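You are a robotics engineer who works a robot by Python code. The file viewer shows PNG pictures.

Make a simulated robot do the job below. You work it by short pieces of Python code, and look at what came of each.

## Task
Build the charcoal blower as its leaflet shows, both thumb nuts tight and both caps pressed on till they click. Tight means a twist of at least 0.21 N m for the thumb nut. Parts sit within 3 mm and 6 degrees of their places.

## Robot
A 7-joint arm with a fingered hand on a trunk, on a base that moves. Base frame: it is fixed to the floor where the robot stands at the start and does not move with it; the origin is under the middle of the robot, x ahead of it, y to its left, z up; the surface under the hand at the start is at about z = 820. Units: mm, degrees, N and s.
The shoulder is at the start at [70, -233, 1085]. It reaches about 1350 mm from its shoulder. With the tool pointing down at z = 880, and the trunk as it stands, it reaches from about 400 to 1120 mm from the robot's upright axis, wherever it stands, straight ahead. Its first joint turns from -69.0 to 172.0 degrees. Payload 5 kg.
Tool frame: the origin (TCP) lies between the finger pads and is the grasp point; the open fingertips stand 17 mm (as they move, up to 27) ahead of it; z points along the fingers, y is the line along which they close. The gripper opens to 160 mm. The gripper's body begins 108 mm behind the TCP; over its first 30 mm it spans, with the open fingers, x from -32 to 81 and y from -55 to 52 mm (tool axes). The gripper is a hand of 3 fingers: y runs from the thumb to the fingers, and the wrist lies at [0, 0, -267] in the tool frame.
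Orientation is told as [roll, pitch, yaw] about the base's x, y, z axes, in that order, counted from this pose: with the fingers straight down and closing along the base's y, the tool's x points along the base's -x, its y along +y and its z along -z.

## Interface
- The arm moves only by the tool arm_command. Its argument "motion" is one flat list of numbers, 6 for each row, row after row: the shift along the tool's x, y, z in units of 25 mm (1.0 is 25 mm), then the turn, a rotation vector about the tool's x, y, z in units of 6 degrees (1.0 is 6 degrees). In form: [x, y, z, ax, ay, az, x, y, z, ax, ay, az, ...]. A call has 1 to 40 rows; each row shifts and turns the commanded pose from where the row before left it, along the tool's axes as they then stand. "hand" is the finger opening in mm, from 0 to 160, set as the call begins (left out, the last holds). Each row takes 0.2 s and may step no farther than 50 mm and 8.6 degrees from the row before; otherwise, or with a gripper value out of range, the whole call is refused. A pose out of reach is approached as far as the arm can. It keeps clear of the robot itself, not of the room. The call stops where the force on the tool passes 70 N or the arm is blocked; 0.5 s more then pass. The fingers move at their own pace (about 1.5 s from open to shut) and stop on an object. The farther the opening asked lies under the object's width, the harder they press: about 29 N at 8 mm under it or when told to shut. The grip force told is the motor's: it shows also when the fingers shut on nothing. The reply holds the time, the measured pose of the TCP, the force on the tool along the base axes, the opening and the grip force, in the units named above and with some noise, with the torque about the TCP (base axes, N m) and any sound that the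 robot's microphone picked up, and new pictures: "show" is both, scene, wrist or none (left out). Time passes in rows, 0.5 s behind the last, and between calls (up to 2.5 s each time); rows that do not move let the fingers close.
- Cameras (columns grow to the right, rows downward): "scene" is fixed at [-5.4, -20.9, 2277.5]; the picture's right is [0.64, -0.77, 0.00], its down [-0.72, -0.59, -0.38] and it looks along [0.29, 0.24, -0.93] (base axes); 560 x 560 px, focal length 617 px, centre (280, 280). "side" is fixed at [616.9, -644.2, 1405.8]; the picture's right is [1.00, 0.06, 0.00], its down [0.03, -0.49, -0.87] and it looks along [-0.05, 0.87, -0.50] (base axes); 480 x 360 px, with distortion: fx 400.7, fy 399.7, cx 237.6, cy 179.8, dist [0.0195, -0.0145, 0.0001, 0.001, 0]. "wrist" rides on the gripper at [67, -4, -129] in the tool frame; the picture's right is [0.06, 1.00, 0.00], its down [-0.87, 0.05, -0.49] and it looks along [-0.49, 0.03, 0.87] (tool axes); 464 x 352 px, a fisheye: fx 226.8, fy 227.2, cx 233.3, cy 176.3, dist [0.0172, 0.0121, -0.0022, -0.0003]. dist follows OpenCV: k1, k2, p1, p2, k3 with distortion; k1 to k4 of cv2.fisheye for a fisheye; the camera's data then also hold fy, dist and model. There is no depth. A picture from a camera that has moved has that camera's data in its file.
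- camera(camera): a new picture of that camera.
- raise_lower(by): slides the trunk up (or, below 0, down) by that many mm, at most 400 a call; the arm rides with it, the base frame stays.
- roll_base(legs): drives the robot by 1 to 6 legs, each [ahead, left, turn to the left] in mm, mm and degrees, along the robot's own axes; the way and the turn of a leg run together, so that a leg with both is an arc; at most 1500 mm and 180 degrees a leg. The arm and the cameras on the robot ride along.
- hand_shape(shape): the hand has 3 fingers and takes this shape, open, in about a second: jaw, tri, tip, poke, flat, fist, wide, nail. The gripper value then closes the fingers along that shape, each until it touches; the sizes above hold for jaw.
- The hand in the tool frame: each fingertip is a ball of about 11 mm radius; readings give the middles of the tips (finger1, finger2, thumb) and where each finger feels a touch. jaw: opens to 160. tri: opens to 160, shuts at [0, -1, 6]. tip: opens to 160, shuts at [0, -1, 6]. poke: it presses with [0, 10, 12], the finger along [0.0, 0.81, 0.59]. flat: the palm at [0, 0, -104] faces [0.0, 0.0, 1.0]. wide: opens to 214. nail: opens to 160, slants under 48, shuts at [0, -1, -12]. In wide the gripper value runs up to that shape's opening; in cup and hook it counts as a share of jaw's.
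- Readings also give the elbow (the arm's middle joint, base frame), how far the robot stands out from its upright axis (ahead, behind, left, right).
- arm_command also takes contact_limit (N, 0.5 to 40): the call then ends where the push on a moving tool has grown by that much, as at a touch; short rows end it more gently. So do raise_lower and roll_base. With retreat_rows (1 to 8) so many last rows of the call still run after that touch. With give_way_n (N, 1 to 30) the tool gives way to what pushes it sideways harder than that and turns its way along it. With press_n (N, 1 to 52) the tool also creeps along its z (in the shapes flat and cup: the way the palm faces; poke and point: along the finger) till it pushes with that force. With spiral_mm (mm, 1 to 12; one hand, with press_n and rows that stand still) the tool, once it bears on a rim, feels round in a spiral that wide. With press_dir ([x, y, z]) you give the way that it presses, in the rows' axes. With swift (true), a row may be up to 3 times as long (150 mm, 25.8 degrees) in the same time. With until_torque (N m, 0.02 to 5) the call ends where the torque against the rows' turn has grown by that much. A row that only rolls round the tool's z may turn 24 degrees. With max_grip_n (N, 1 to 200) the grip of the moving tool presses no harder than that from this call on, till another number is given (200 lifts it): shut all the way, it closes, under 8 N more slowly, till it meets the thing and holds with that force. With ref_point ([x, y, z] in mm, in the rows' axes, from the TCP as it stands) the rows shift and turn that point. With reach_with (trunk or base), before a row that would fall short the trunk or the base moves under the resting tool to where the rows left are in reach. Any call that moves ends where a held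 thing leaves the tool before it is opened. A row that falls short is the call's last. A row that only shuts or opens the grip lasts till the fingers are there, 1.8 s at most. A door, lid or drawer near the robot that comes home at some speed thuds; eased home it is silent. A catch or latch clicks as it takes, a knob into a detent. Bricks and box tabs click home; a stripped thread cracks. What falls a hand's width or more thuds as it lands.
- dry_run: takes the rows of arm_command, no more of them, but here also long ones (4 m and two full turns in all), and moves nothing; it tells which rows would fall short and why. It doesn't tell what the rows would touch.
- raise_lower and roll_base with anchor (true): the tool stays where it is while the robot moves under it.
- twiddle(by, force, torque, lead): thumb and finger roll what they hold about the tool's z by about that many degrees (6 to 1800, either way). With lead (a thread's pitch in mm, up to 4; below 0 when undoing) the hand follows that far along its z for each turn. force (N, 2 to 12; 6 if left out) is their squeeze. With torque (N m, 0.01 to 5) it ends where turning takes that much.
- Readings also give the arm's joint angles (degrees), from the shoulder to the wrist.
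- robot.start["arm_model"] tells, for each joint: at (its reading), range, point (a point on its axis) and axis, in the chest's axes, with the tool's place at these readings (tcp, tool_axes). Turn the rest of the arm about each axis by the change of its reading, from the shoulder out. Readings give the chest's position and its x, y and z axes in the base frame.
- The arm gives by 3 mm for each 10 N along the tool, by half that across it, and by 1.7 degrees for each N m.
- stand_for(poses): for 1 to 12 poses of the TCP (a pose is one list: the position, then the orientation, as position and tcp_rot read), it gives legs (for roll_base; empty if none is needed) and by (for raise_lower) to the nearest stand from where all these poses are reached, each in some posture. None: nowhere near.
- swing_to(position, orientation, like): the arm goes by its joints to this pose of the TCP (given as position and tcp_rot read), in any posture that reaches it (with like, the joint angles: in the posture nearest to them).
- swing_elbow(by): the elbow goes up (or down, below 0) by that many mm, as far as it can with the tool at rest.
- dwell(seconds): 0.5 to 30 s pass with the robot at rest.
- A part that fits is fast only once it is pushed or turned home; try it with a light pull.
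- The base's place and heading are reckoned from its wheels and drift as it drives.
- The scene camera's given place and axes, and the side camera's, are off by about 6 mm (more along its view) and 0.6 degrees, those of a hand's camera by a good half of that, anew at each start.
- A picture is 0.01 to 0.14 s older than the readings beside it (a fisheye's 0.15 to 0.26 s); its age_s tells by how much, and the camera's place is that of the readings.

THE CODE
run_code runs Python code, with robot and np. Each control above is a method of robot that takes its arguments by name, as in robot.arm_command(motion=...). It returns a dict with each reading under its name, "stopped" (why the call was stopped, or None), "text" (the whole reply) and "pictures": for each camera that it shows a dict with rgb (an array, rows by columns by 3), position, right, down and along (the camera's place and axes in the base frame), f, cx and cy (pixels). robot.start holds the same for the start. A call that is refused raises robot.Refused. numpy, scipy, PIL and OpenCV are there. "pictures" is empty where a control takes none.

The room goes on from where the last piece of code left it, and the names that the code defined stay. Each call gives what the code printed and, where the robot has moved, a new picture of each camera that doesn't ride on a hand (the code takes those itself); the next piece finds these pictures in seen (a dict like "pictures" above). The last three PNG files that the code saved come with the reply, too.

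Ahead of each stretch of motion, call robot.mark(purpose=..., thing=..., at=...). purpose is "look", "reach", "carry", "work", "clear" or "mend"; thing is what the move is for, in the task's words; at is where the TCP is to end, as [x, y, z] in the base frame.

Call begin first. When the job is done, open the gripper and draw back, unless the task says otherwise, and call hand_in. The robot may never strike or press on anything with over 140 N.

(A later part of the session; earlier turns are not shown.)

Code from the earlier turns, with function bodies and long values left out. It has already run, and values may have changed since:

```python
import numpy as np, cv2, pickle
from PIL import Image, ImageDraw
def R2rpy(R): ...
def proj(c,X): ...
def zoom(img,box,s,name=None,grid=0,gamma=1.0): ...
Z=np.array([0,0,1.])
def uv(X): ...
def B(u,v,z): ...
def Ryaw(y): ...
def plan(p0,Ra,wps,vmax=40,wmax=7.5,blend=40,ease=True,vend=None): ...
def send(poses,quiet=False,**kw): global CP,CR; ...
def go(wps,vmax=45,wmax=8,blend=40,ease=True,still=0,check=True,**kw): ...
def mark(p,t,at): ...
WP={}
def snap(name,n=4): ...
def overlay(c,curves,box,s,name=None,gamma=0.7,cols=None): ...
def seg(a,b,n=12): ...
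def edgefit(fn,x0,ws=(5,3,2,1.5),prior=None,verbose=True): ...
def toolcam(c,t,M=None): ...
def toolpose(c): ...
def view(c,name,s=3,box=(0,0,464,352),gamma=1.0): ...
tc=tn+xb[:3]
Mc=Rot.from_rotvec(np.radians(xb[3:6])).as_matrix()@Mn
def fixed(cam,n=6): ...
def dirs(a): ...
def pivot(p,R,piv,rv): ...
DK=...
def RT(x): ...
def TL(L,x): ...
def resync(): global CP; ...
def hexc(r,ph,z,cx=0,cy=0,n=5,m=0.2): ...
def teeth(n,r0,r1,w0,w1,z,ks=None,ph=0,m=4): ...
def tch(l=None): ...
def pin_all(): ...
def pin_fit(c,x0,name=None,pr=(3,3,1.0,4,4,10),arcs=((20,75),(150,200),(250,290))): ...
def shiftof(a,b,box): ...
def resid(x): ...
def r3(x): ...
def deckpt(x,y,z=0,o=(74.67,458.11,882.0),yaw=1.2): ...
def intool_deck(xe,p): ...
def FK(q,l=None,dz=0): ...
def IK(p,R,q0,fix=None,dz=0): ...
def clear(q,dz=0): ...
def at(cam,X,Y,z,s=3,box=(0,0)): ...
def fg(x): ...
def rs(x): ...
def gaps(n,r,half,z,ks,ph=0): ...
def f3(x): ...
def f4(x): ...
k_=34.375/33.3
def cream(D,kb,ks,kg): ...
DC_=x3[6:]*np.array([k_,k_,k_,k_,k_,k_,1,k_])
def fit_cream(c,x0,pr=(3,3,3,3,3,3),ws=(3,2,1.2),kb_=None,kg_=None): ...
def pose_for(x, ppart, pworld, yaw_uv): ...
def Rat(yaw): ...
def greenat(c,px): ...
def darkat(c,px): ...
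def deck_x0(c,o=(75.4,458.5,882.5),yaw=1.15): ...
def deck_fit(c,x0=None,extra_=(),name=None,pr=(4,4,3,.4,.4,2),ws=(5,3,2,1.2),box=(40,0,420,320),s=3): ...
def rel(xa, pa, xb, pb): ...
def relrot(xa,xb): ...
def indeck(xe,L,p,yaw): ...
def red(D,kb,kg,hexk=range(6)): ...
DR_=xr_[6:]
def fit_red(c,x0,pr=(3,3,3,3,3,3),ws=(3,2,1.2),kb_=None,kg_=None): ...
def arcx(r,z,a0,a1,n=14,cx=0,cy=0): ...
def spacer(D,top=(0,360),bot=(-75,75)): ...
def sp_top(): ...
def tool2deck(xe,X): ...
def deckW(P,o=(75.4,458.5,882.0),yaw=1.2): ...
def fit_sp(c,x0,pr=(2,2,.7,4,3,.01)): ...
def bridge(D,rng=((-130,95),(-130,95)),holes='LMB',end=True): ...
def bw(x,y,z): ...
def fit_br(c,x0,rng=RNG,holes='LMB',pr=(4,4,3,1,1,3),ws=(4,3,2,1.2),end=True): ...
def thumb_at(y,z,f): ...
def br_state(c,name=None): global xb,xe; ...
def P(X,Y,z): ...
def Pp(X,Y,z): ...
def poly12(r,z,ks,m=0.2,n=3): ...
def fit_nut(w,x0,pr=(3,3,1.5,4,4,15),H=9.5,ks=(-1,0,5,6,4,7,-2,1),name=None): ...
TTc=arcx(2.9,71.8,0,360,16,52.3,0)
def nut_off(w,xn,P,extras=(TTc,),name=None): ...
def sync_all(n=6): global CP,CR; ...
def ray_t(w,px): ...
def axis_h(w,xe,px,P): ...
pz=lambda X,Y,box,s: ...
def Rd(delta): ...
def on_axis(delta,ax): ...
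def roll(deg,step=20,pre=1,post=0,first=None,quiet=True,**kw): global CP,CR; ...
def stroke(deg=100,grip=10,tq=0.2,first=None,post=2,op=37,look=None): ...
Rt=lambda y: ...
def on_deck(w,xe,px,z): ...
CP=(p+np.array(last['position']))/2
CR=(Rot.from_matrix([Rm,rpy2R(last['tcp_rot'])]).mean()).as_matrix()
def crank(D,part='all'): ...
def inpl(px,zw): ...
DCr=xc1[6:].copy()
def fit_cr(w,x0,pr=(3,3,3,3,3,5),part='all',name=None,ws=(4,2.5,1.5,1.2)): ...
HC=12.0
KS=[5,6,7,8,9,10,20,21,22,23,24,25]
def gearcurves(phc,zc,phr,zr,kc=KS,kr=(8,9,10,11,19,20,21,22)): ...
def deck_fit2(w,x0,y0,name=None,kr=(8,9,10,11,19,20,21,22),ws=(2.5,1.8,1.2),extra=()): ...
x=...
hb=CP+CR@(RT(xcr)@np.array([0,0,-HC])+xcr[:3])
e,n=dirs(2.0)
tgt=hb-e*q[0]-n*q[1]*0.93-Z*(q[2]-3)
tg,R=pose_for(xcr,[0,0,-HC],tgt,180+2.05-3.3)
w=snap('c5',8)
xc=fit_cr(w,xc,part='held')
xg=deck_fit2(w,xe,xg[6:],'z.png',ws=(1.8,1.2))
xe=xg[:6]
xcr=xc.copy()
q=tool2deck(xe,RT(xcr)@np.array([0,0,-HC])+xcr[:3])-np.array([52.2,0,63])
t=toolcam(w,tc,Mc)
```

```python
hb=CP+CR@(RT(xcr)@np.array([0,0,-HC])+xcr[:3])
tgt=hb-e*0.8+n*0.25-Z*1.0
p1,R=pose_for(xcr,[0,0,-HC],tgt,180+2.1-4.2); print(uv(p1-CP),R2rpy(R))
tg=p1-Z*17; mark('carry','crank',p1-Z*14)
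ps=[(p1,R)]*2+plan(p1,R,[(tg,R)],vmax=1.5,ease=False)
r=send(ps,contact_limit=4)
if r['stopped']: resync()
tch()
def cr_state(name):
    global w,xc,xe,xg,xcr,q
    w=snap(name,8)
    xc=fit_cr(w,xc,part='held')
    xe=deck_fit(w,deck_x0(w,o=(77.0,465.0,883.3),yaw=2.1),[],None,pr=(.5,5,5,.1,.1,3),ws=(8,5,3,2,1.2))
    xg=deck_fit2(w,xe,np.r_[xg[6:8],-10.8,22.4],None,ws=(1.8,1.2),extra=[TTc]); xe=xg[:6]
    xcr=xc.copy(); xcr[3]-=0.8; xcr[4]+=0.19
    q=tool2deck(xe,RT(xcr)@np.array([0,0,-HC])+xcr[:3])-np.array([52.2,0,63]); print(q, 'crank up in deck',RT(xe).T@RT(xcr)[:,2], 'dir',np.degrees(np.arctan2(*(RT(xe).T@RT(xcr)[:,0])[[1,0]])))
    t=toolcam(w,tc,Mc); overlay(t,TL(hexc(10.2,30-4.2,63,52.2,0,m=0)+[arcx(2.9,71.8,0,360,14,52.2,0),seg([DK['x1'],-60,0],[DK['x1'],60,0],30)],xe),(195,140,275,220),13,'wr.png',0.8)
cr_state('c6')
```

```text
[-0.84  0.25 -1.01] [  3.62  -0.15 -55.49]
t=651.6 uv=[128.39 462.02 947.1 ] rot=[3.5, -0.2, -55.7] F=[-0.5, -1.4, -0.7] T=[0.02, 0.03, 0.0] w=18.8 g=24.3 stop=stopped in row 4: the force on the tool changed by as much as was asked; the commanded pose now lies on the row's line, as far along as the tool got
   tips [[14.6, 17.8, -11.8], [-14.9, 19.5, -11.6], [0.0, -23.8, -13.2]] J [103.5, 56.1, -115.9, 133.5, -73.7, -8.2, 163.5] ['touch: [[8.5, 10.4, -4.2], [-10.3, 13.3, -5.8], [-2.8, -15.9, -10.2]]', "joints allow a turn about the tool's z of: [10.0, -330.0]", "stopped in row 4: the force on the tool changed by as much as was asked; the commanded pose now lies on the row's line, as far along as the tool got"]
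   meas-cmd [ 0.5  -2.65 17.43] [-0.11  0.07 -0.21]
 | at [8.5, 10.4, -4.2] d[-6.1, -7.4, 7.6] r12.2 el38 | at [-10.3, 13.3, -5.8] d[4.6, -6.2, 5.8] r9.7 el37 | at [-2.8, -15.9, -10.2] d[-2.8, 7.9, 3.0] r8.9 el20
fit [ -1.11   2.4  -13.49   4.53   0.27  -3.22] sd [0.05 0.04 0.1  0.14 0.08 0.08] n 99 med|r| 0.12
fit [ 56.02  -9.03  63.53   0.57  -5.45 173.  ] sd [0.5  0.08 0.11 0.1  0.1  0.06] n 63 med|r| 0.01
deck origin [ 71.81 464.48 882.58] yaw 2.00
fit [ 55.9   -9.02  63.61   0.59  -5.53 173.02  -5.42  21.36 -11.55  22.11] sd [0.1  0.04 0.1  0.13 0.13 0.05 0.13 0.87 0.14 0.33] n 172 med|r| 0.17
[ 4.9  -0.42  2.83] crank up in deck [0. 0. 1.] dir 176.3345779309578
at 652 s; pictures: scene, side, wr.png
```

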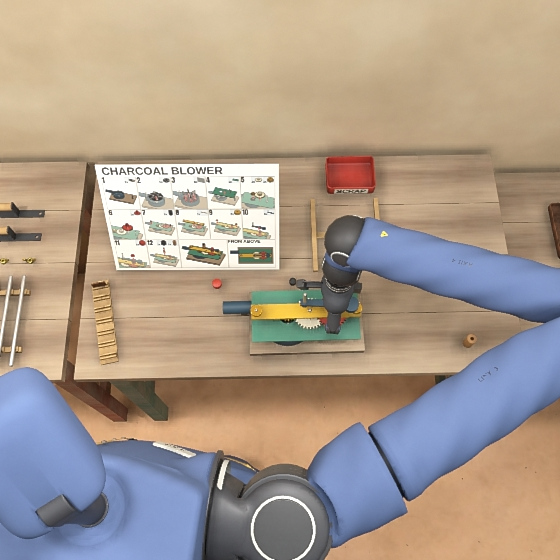

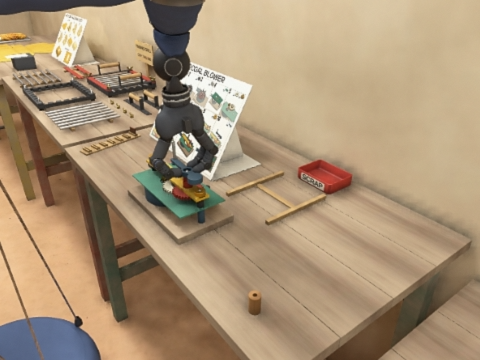

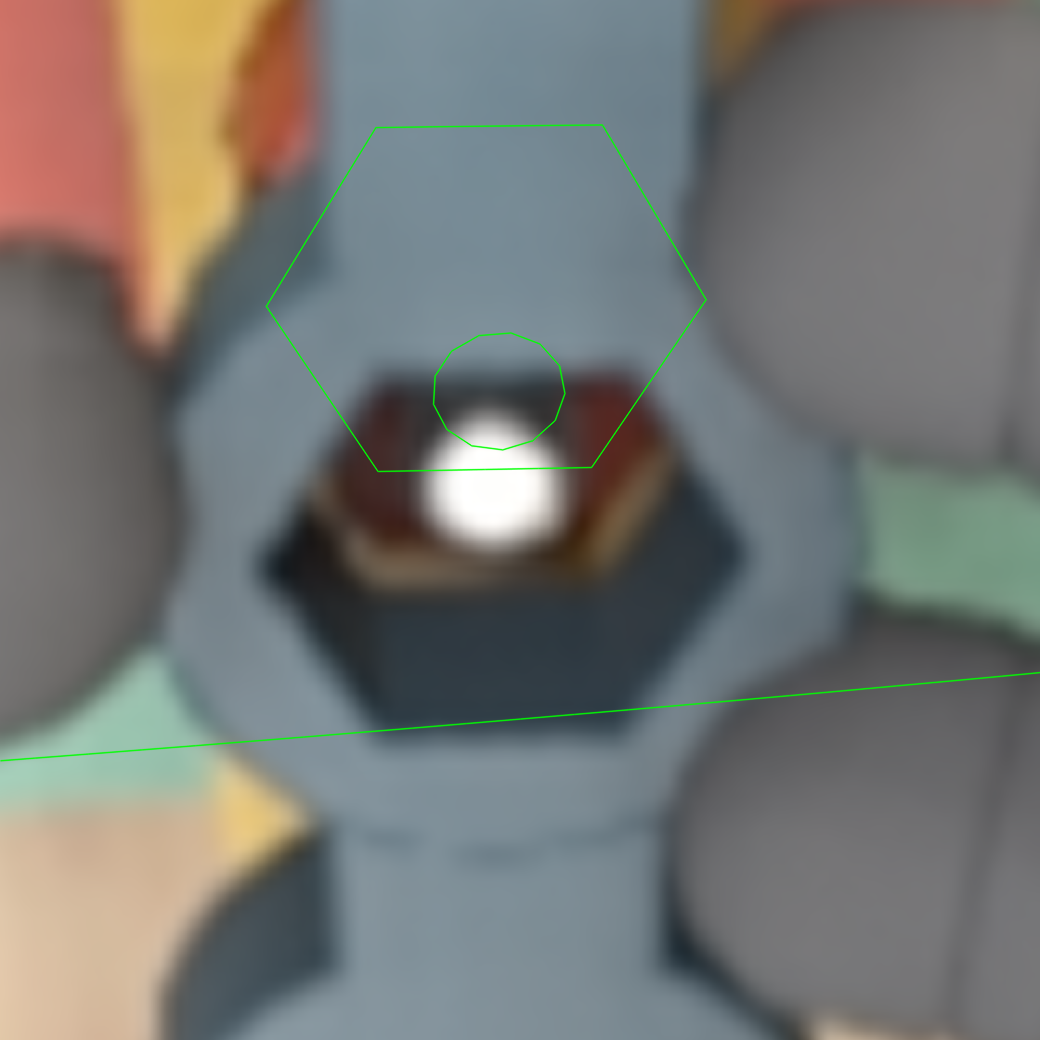

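```python
outs=[]
for k in ('c5','c6'):
    c=WP[k]; t=toolcam(c,tc,Mc)
    xk=fit_cr(c,xc,part='held')
    fn=lambda y:[(t,l) for l in TL([hexc(y[4],30+y[3],y[2],y[0],y[1],n=6,m=0.12)[i] for i in (1,2,3)][::2]+[arcx(y[5],y[2]+8.8,0,360,18,y[0],y[1])],xk)]
    y=edgefit(fn,np.array([1,0,-14.5,0,10.1,2.9]),ws=(2,1.2),prior=[2,2,2,3,.3,.3]); print(k,y)
    im=dict(t); im['rgb']=np.clip(c['rgb']*2.2,0,255)
    outs.append(overlay(im,[l for _,l in fn(y)]+TL(hexc(DCr[1],30,-DCr[6],m=0),xk),(212,162,256,200),19,None,0.8,cols=[(0,255,0)]*3+[(0,150,255)]*6))
Image.fromarray(np.hstack(outs)).save('z.png')
sd=fixed('side',10); view(sd,'side.png',s=16,box=(160,150,220,205))
```

```text
fit [ -1.03   2.48 -13.32   4.42   0.05  -2.81] sd [0.05 0.04 0.11 0.17 0.09 0.09] n 98 med|r| 0.19
fit [  0.83  -0.5  -14.83  -0.2    9.95   3.  ] sd [0.95 0.15 1.69 1.64 0.13 0.07] n 33 med|r| 0.08
c5 [  0.83  -0.5  -14.83  -0.2    9.95   3.  ]
fit [ -1.12   2.4  -13.47   4.52   0.29  -3.22] sd [0.05 0.04 0.1  0.16 0.08 0.08] n 97 med|r| 0.11
fit [  0.46  -0.04 -14.7    0.     9.91   3.09] sd [0.98 0.15 1.71 1.8  0.14 0.08] n 34 med|r| 0.16
c6 [  0.46  -0.04 -14.7    0.     9.91   3.09]
at 652 s; pictures: z.png, side.png
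```

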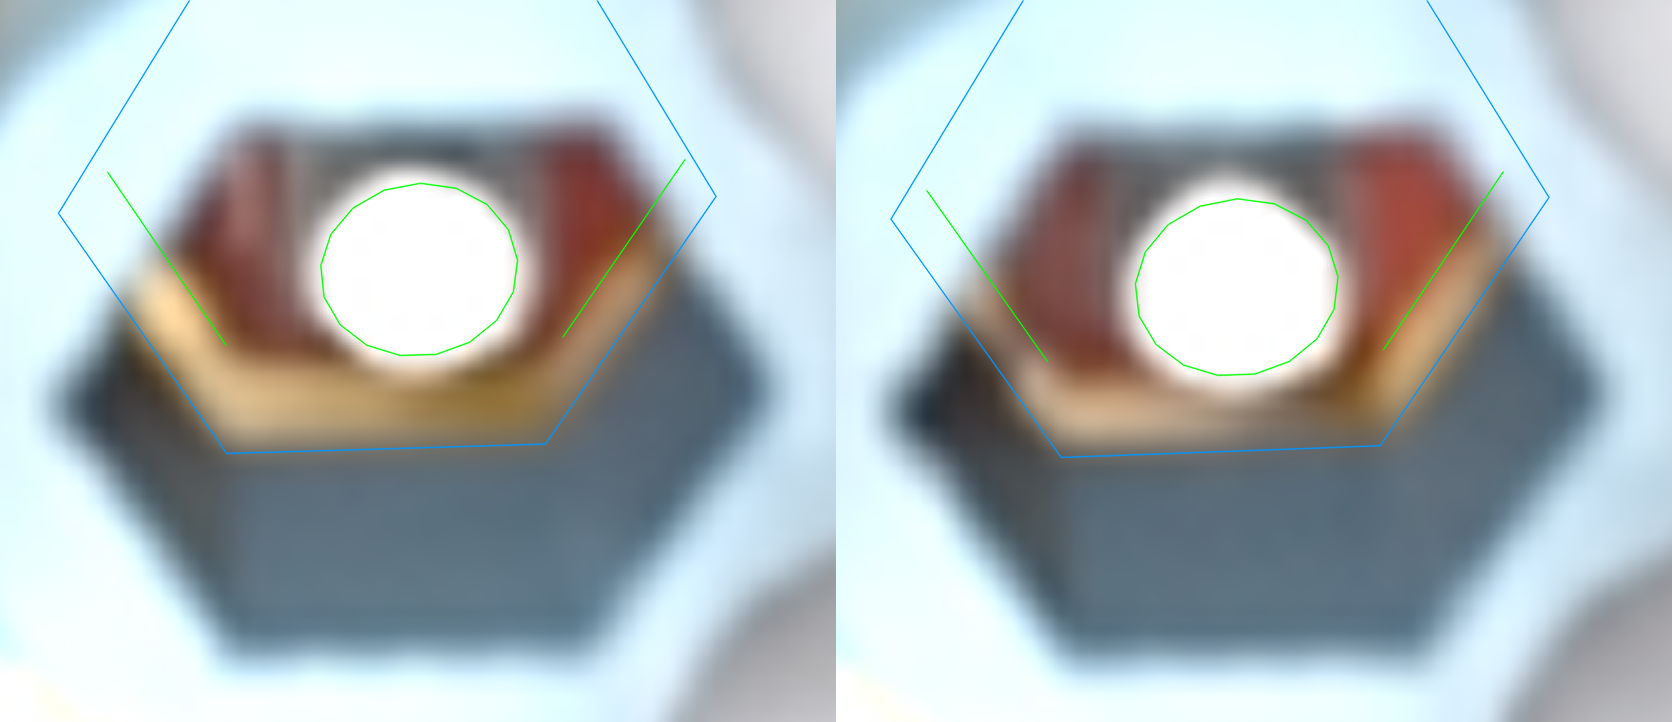

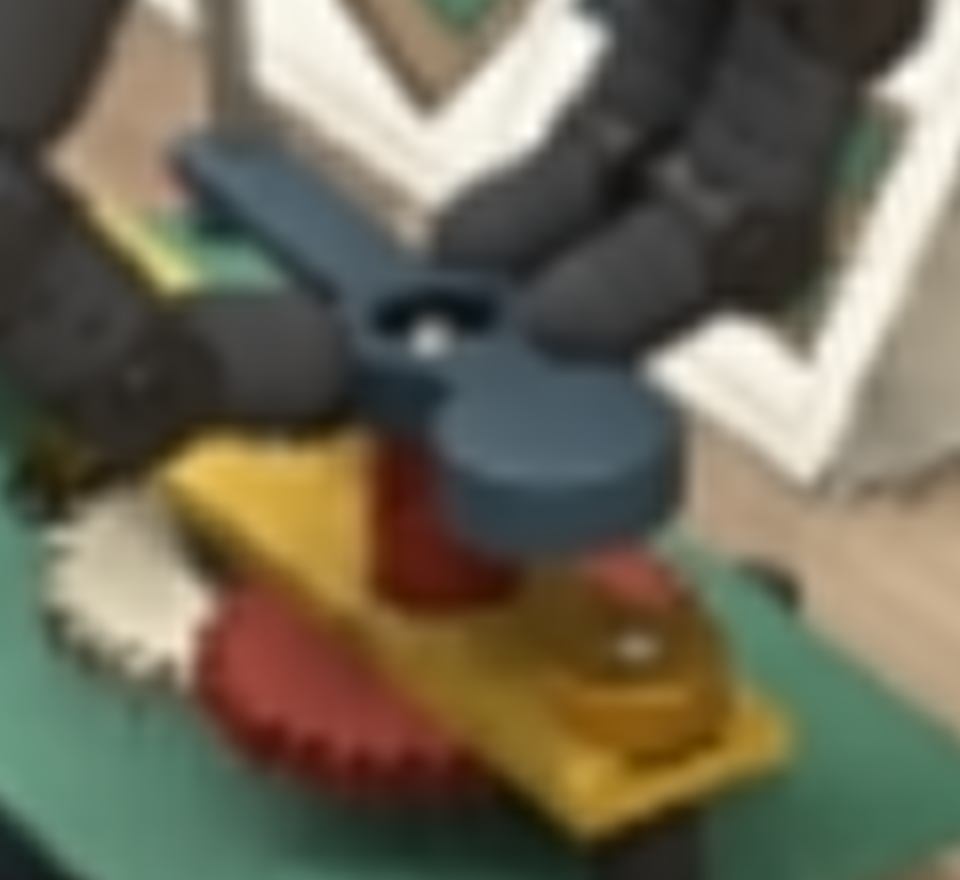

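```python
p1=CP-e*0.8+Z*0.3; tg=p1-Z*17; mark('carry','crank',p1-Z*14)
ps=[(p1,R)]*2+plan(p1,R,[(tg,R)],vmax=1.3,ease=False)
r=send(ps,contact_limit=6)
if r['stopped']: resync()
tch()
w=snap('c7',6)
t=toolcam(w,tc,Mc); im=dict(t); im['rgb']=np.clip(w['rgb']*1.6,0,255)
xc=fit_cr(w,xc,part='held')
overlay(im,TL(hexc(DCr[1],30,-DCr[6],m=0),xc),(200,150,270,220),14,'z.png',0.8);
```

```text
t=653.3 uv=[126.33 462.03 946.2 ] rot=[3.5, -0.2, -55.7] F=[0.9, 0.3, -0.5] T=[0.02, -0.01, -0.04] w=18.8 g=24.1 stop=stopped in row 6: the force on the tool changed by as much as was asked; the commanded pose now lies on the row's line, as far along as the tool got
   tips [[14.6, 17.8, -11.8], [-14.9, 19.5, -11.6], [0.0, -23.8, -13.2]] J [103.4, 56.0, -115.8, 133.6, -73.7, -8.2, 163.7] ['touch: [[8.4, 9.9, -4.9], [-9.5, 13.2, -6.3], [-2.4, -16.0, -10.6]]', "joints allow a turn about the tool's z of: [10.0, -330.0]", "stopped in row 6: the force on the tool changed by as much as was asked; the commanded pose now lies on the row's line, as far along as the tool got"]
   meas-cmd [-0.76 -2.61 16.2 ] [-0.11  0.07 -0.21]
 | at [8.4, 9.9, -4.9] d[-6.2, -7.9, 6.9] r12.2 el34 | at [-9.5, 13.2, -6.3] d[5.4, -6.3, 5.3] r9.8 el33 | at [-2.4, -16.0, -10.6] d[-2.4, 7.8, 2.6] r8.6 el18
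fit [ -1.13   2.36 -13.43   4.41   0.2   -3.35] sd [0.05 0.04 0.1  0.15 0.09 0.07] n 99 med|r| 0.10
at 653 s; pictures: scene, side, z.png
```

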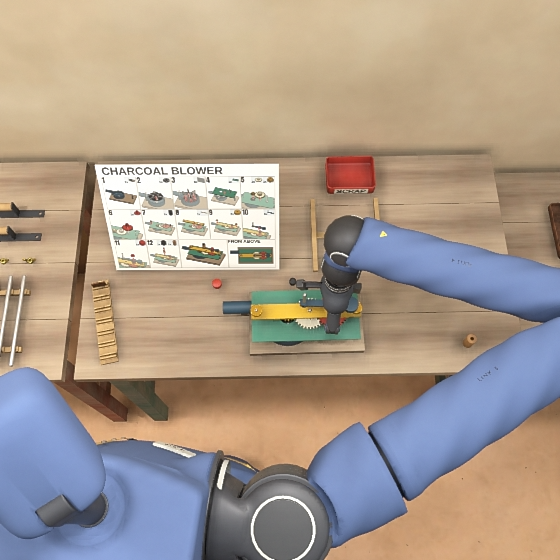

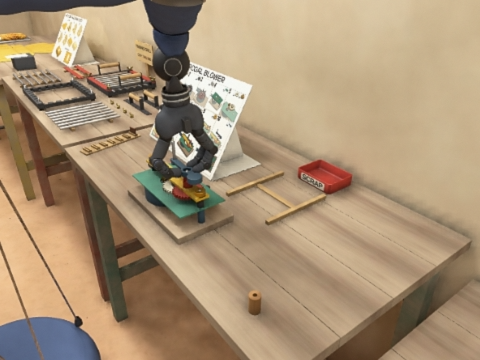

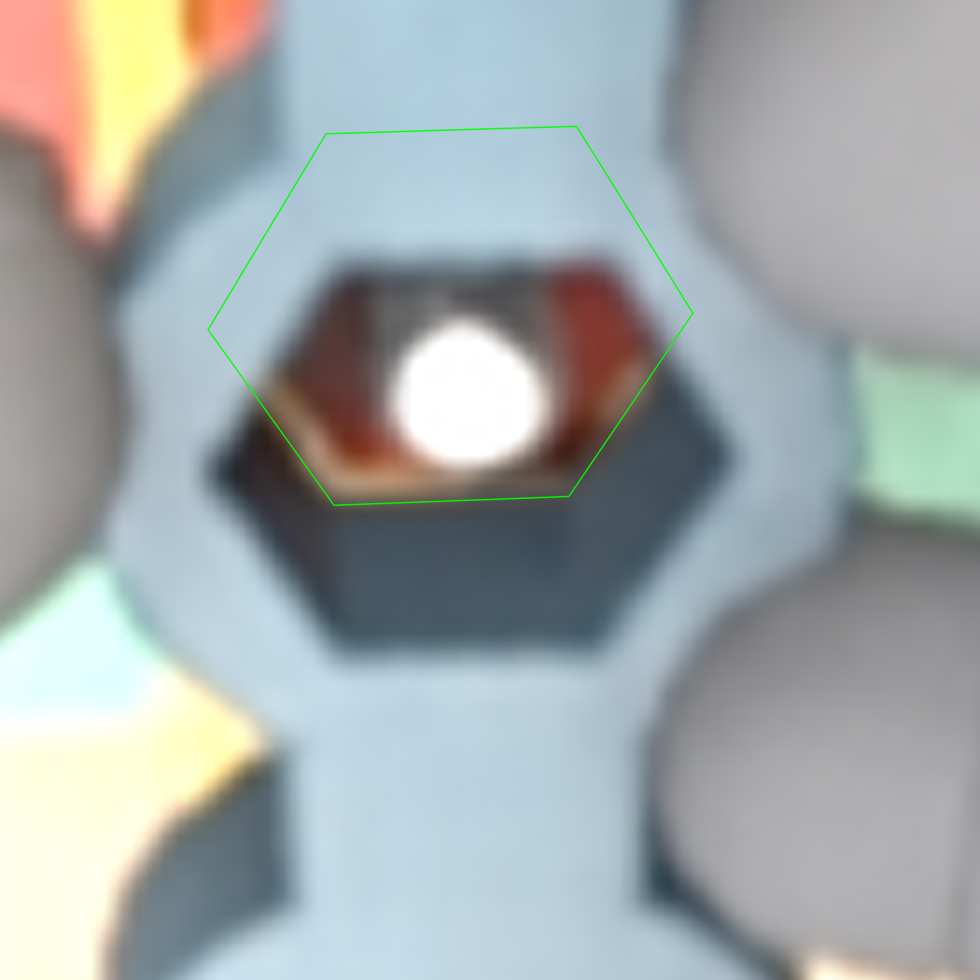

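```python
def rect(c,xk,z,r=13,res=0.04,g=2.2):
    t=toolcam(c,tc,Mc); a=np.arange(r,-r,-res); X,Y=np.meshgrid(a,a,indexing='ij')
    P_=np.stack([X.ravel(),Y.ravel(),np.full(X.size,z)],1); p=proj(t,TL([P_],xk)[0]).astype(np.float32).reshape(len(a),len(a),2)
    im=np.clip(cv2.remap(np.asarray(c['rgb'],np.float32),p[...,0],p[...,1],cv2.INTER_CUBIC)*g,0,255).astype(np.uint8); im=np.ascontiguousarray(im)
    for l in hexc(DCr[1],30,0,m=0): cv2.polylines(im,[np.round(np.stack([(r-l[:,1])/res,(r-l[:,0])/res],1)*16).astype(np.int32)],False,(0,255,0),1,cv2.LINE_AA,4)
    return im
x6=fit_cr(WP['c6'],xc,part='held')
Image.fromarray(np.hstack([rect(WP['c6'],x6,-12),rect(w,xc,-12)])).save('z.png')
t=toolcam(w,tc,Mc)
y=edgefit(lambda y:[(t,l) for l in TL([arcx(y[2],-12+8.8,0,360,18,y[0],y[1])],xc)],np.array([1,0,3.]),ws=(2,1.2),prior=[2,2,.3])
```

```text
fit [ -1.13   2.41 -13.46   4.57   0.27  -3.23] sd [0.05 0.04 0.1  0.14 0.08 0.08] n 98 med|r| 0.11
fit [ 1.13 -0.1   2.97] sd [0.09 0.09 0.06] n 21 med|r| 0.12
at 653 s; pictures: z.png
```

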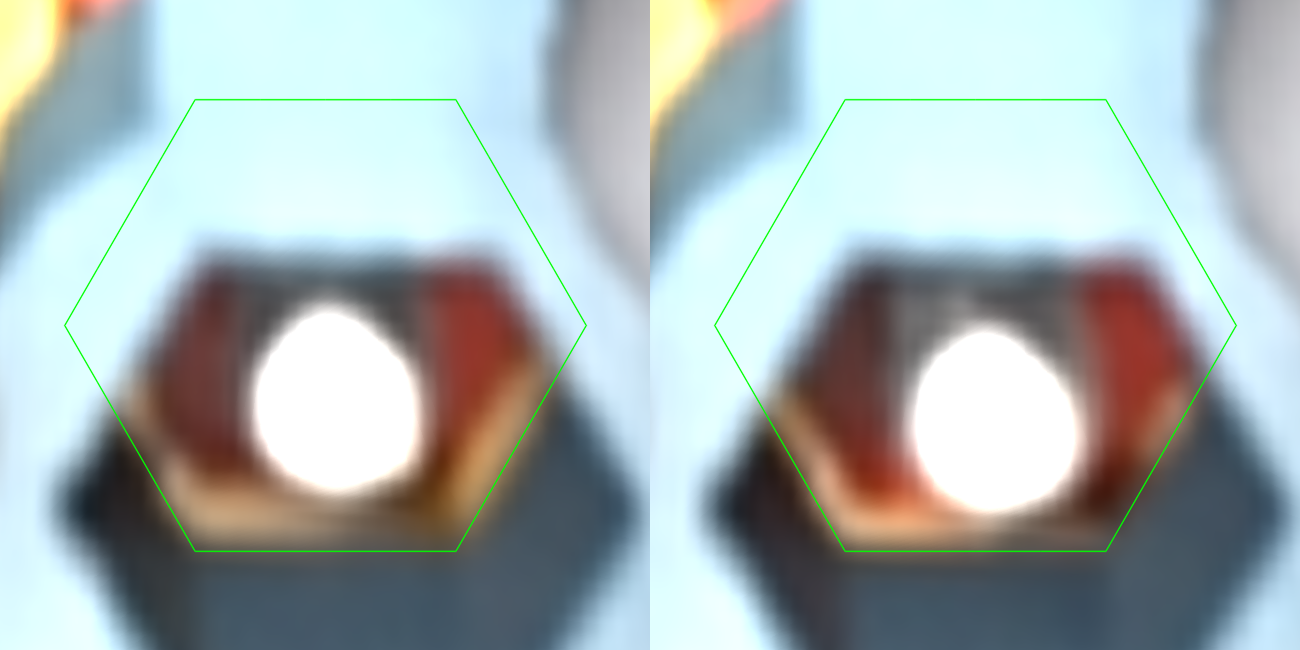

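```python
p1=CP-e*1.05+n*0.15+Z*0.4; tg=p1-Z*17; mark('carry','crank',p1-Z*13)
ps=[(p1,R)]*2+plan(p1,R,[(tg,R)],vmax=1.3,ease=False)
r=send(ps,contact_limit=6)
if r['stopped']: resync()
tch()
w=snap('c8',6)
xc=fit_cr(w,xc,part='held')
Image.fromarray(np.hstack([rect(w,xc,-12,g=1.8),rect(w,xc,0,g=1.2)])).save('z.png')
sd=fixed('side',10); view(sd,'side.png',s=16,box=(160,150,220,205))
```

```text
t=656.9 uv=[125.75 462.9  933.  ] rot=[3.5, -0.2, -55.7] F=[1.3, -0.4, -1.3] T=[-0.03, -0.01, 0.01] w=19.2 g=24.2 stop=stopped in row 16: the force on the tool changed by as much as was asked; the commanded pose now lies on the row's line, as far along as the tool got
   tips [[14.6, 17.8, -11.8], [-14.9, 19.5, -11.6], [0.0, -23.8, -13.2]] J [101.9, 55.8, -116.0, 133.1, -73.0, -9.7, 163.3] ['touch: [[8.8, 10.9, -5.4], [-9.7, 13.3, -5.5], [-3.3, -16.4, -8.8]]', "joints allow a turn about the tool's z of: [10.0, -330.0]", "stopped in row 16: the force on the tool changed by as much as was asked; the commanded pose now lies on the row's line, as far along as the tool got"]
   meas-cmd [-0.29 -1.86  3.68] [-0.11  0.07 -0.21]
 | at [8.8, 10.9, -5.4] d[-5.8, -6.9, 6.4] r11.1 el35 | at [-9.7, 13.3, -5.5] d[5.2, -6.2, 6.1] r10.1 el37 | at [-3.3, -16.4, -8.8] d[-3.3, 7.4, 4.4] r9.2 el29
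fit [ -1.21   2.36 -13.31   4.46   0.14  -3.77] sd [0.04 0.05 0.11 0.14 0.09 0.08] n 95 med|r| 0.20
at 657 s; pictures: scene, side, z.png, side.png
```

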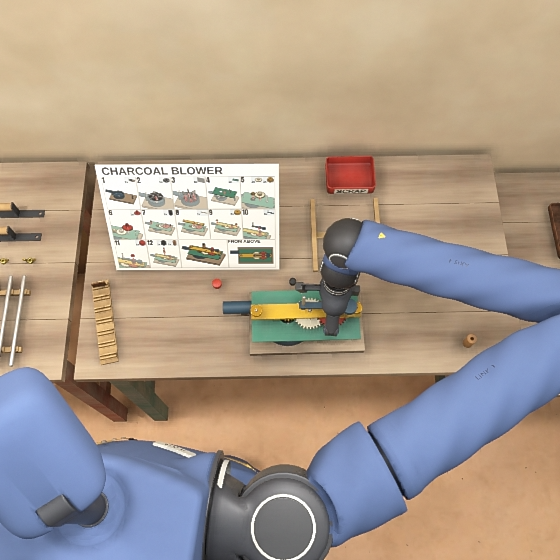

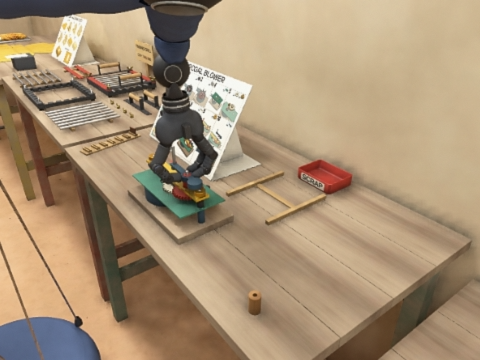

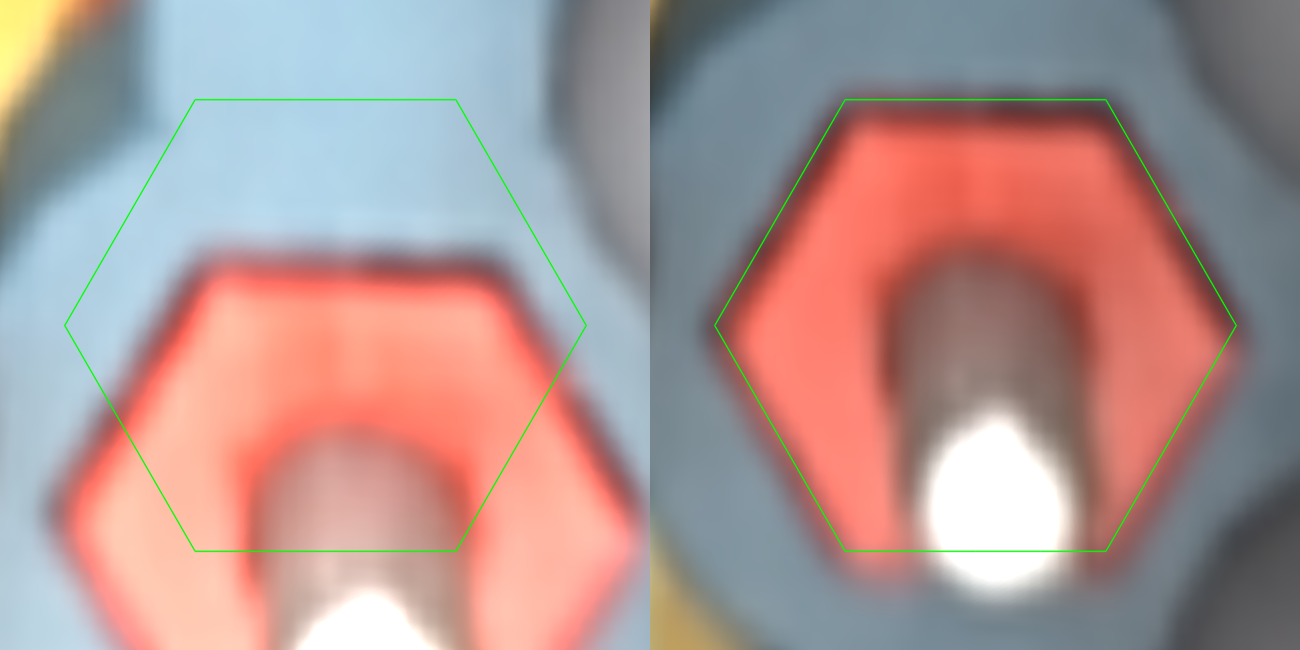

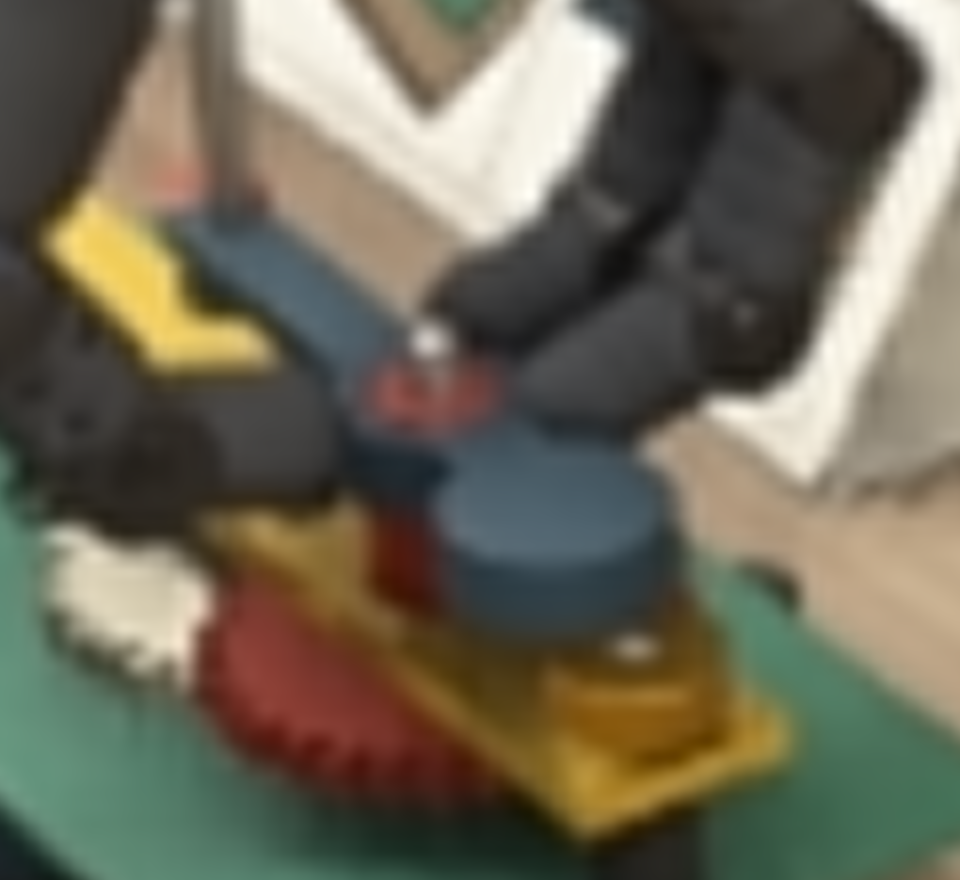

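```python
hub=CP+CR@xc[:3]
p1,R1=pivot(CP,CR,hub,np.array([0,0,3.6]))
pm,Rm_=pivot(CP,CR,hub,np.array([0,0,1.8]))
mark('work','crank',p1)
r=send([(pm,Rm_),(p1,R1),(p1,R1),(p1,R1)],press_n=2); resync(); tch()
w=snap('c9',4); xc=fit_cr(w,xc,part='held',name='z.png')
xe=deck_fit(w,deck_x0(w,o=(74.5,465.0,883.3),yaw=2.1),[],None,pr=(.5,5,5,.1,.1,3),ws=(5,3,2,1.2))
print('dir',np.degrees(np.arctan2(*(RT(xe).T@RT(xc)[:,0])[[1,0]])),'crank top in deck',tool2deck(xe,xc[:3]))
```

```text
t=658.0 uv=[125.67 462.96 933.  ] rot=[3.5, -0.2, -52.2] F=[2.8, -3.0, -2.0] T=[0.03, 0.03, 0.04] w=19.2 g=24.1 stop=None
   tips [[14.6, 17.8, -11.8], [-14.9, 19.5, -11.6], [0.0, -23.8, -13.2]] J [101.7, 56.0, -115.8, 133.0, -72.9, -9.6, 159.5] ['mean force: [2.28, -2.56, 0.9]', 'touch: [[8.8, 10.5, -5.3], [-9.1, 13.1, -5.8], [-1.6, -16.7, -9.1]]', "joints allow a turn about the tool's z of: [10.0, -330.0]"]
   meas-cmd [-0.46 -1.72 -0.16] [-0.11  0.06 -0.31]
 | at [8.8, 10.5, -5.3] d[-5.8, -7.3, 6.5] r11.4 el35 | at [-9.1, 13.1, -5.8] d[5.8, -6.4, 5.8] r10.4 el34 | at [-1.6, -16.7, -9.1] d[-1.6, 7.1, 4.1] r8.4 el29
fit [ -1.23   2.34 -13.32   4.43   0.08  -3.73] sd [0.05 0.05 0.11 0.16 0.09 0.09] n 97 med|r| 0.19
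fit [ 49.4   -4.01  49.84   0.38  -5.56 176.55] sd [0.19 0.05 0.1  0.09 0.1  0.07] n 66 med|r| 0.09
deck origin [ 76.85 464.96 882.68] yaw 2.05
dir -179.63811657521347 crank top in deck [50.53 -0.61 63.55]
at 658 s; pictures: scene, side, z.png
```

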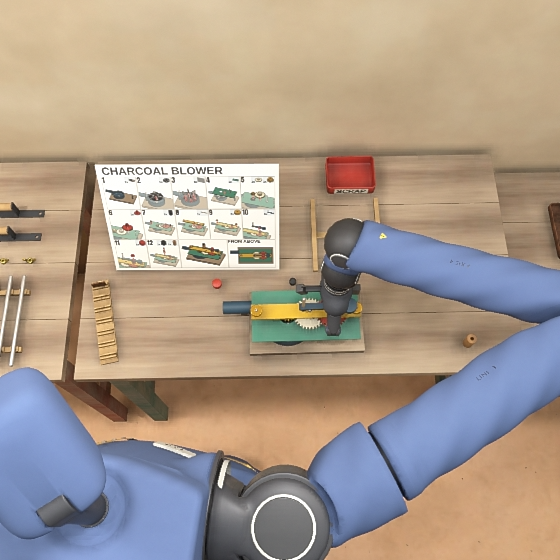

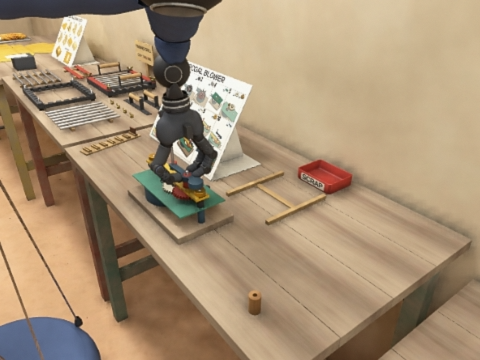

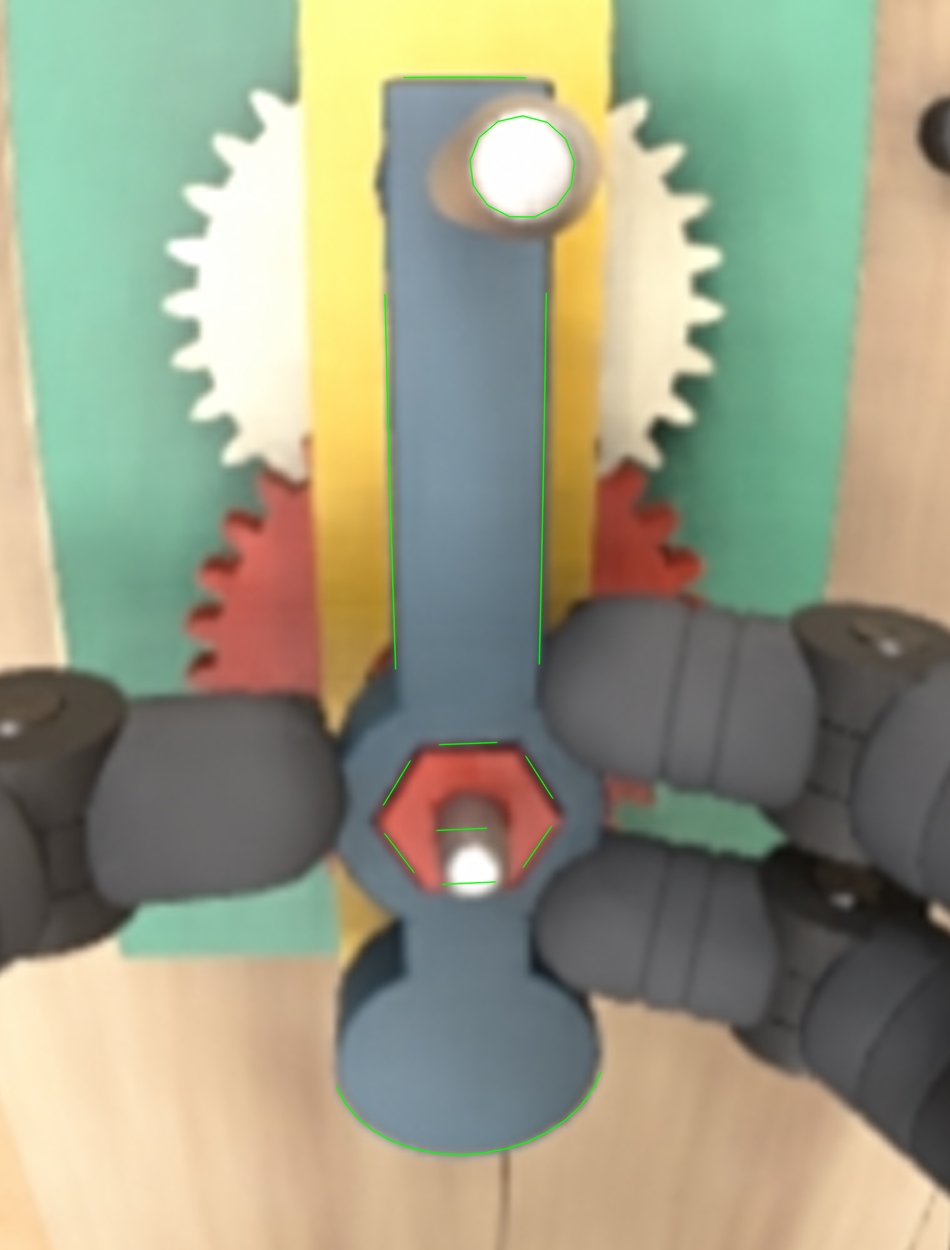

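```python
p0=uv(CP)
mark('clear','crank',B(p0[0],p0[1],960))
r=send([(CP,CR)]+plan(CP,CR,[(B(p0[0],p0[1],956),CR)],vmax=12),hand=42)
R=Rt(40.0)
mark('reach','red cap',B(-155.5,562.5,866))
r=go([(B(p0[0]-3,p0[1]+12,1005),Ryaw(-48)),(B(30,535,1010),Ryaw(-15)),(B(-140,550,950),Rt(32)),(B(-155.5,562.5,866),R)],vmax=45,blend=35,still=3)
w=snap('k1',8); view(w,'wr.png',s=3)
sd=fixed('side',10); view(sd,'side.png',s=12,box=(130,135,230,225))
```

```text
t=659.9 uv=[125.31 462.22 955.7 ] rot=[3.5, -0.2, -52.2] F=[0.1, -0.7, -0.4] T=[-0.01, -0.03, 0.0] w=40.9 g=0.1 stop=None
   tips [[14.8, 31.5, -10.9], [-15.8, 32.2, -11.1], [-0.3, -33.0, -13.2]] J [103.5, 56.3, -114.4, 133.9, -74.5, -7.3, 160.3] ["joints allow a turn about the tool's z of: [10.0, -330.0]"]
   meas-cmd [-0.81 -2.46 -0.3 ] [-0.11  0.06 -0.31]
t=663.6 uv=[-156.46  562.14  864.1 ] rot=[2.0, -0.1, 39.6] F=[0.2, 0.2, 0.1] T=[-0.03, 0.04, -0.01] w=40.9 g=0.0 stop=None
   tips [[14.8, 31.5, -10.9], [-15.8, 32.2, -11.1], [-0.3, -33.0, -13.2]] J [98.2, 19.6, -119.1, 114.6, -61.0, -3.6, 85.1] ['mean force: [0.08, -0.01, 0.0]', "joints allow a turn about the tool's z of: [90.0, -260.0]"]
   meas-cmd [-0.96 -0.36 -1.9 ] [-0.24 -0.33 -0.4 ]
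at 664 s; pictures: scene, side, wr.png, side.png
```

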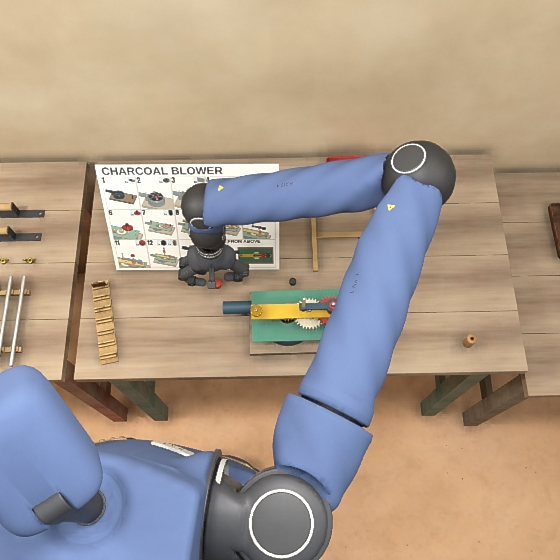

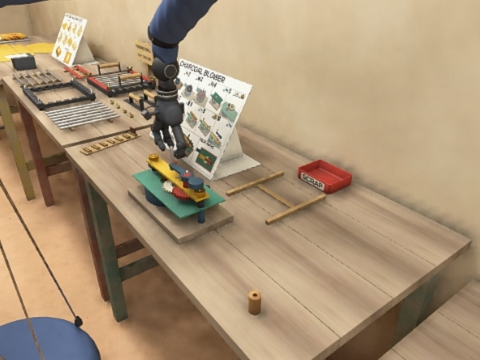

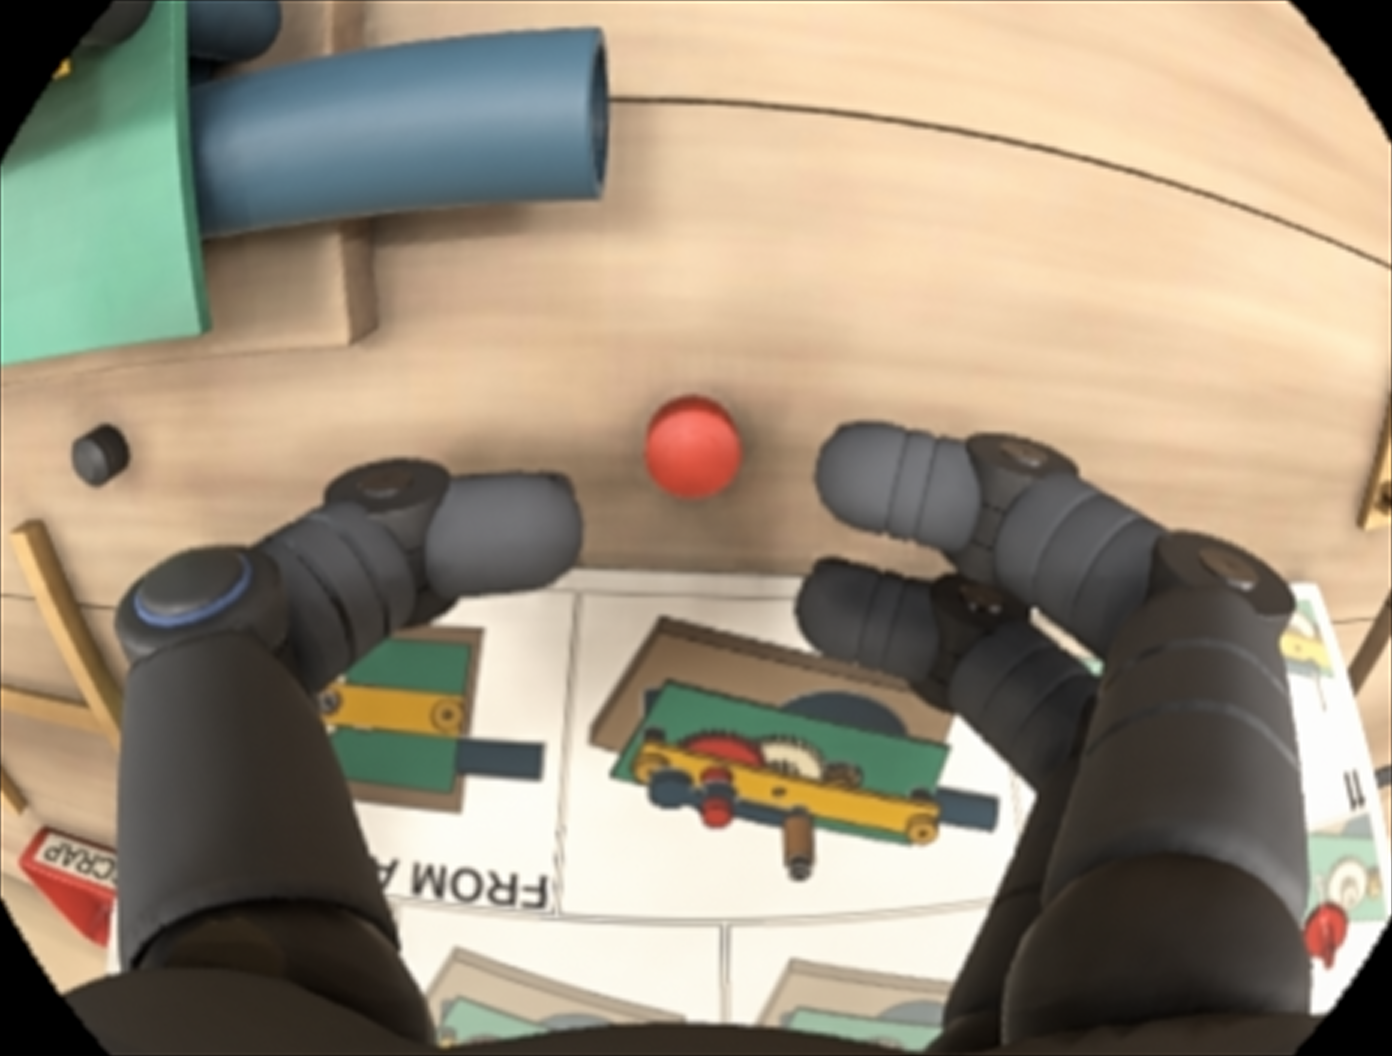

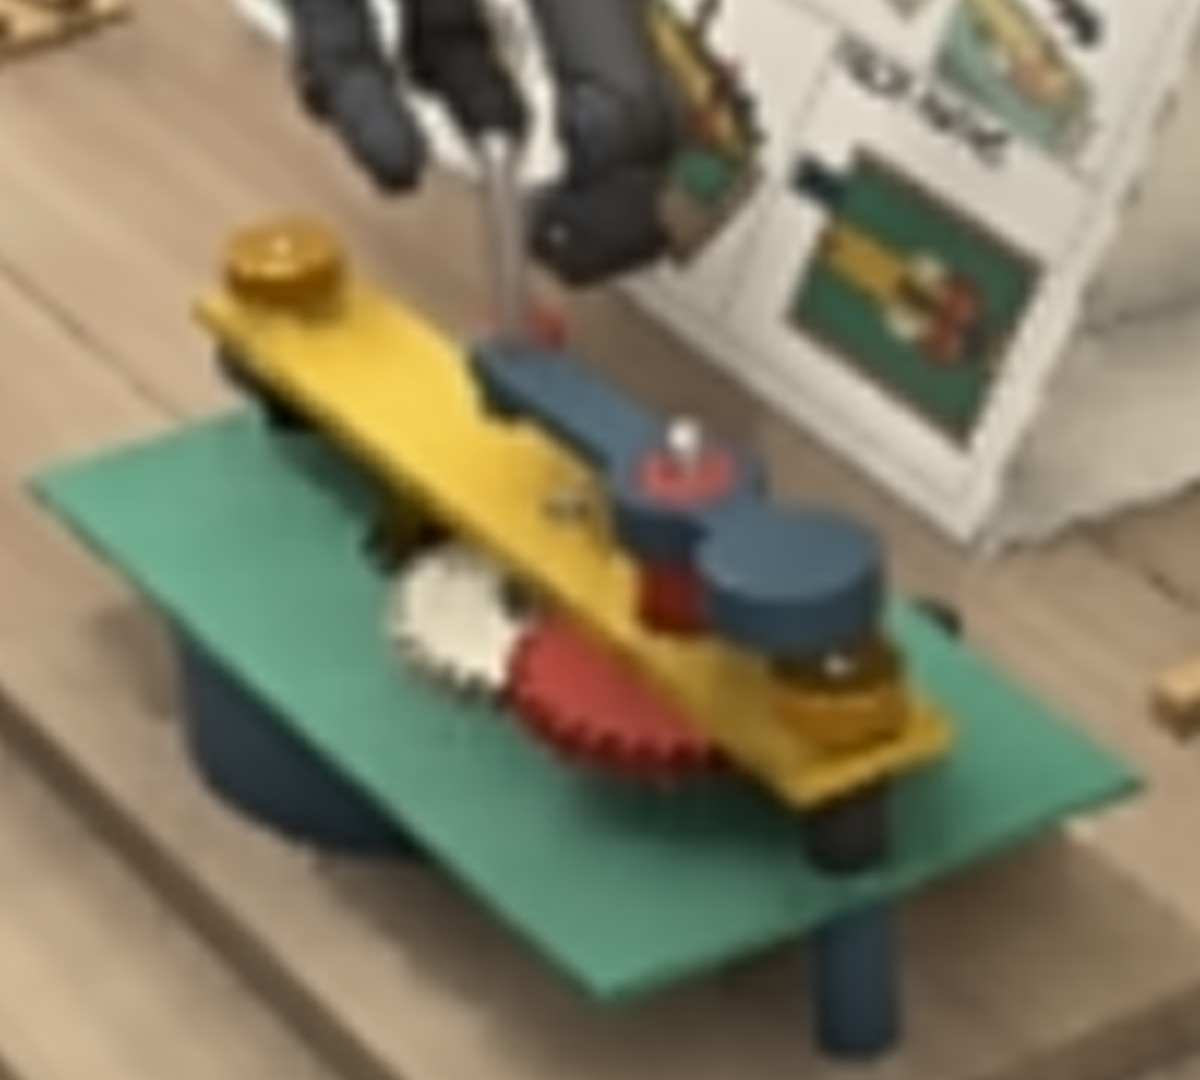

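```python
t=toolcam(w,tc,Mc); p,Rm=toolpose(w); print(uv(p),R2rpy(Rm))
h=inpl(pz(693,453,(0,0),3),832); print(h,uv(p+Rm@h))
capm=lambda r,H,top=(0,360),bot=(-60,60):[arcx(r,0,*top,30),arcx(r,-H,*bot,12)]
fn=lambda x:[(t,l) for l in TL(capm(x[6],x[7]),x)]
x=edgefit(fn,np.r_[h,2.1,0,0,11.8,9],ws=(3,2,1.2),prior=[2,2,.01,.1,.1,.01,1,3]); print(uv(p+Rm@x[:3]))
a=overlay(t,[l for _,l in fn(x)],(206,124,256,174),16,None,1.0); b=zoom(w['rgb'],(206,124,256,174),16)
Image.fromarray(np.hstack([a,b])).save('z.png'); xk1=x.copy()
view(w,'wr.png',s=12,box=(190,200,340,305))
```

```text
[-155.14  561.95  864.72] [ 1.95  0.04 39.55]
[-1.48  0.42 32.75] [-156.68  563.4   832.  ]
fit [-1.96  0.33 32.75  2.1   0.    0.   11.62 11.14] sd [0.06 0.06 0.01 0.1  0.1  0.01 0.05 0.38] n 50 med|r| 0.06
[-156.59  563.88  832.  ]
at 664 s; pictures: z.png, wr.png
```

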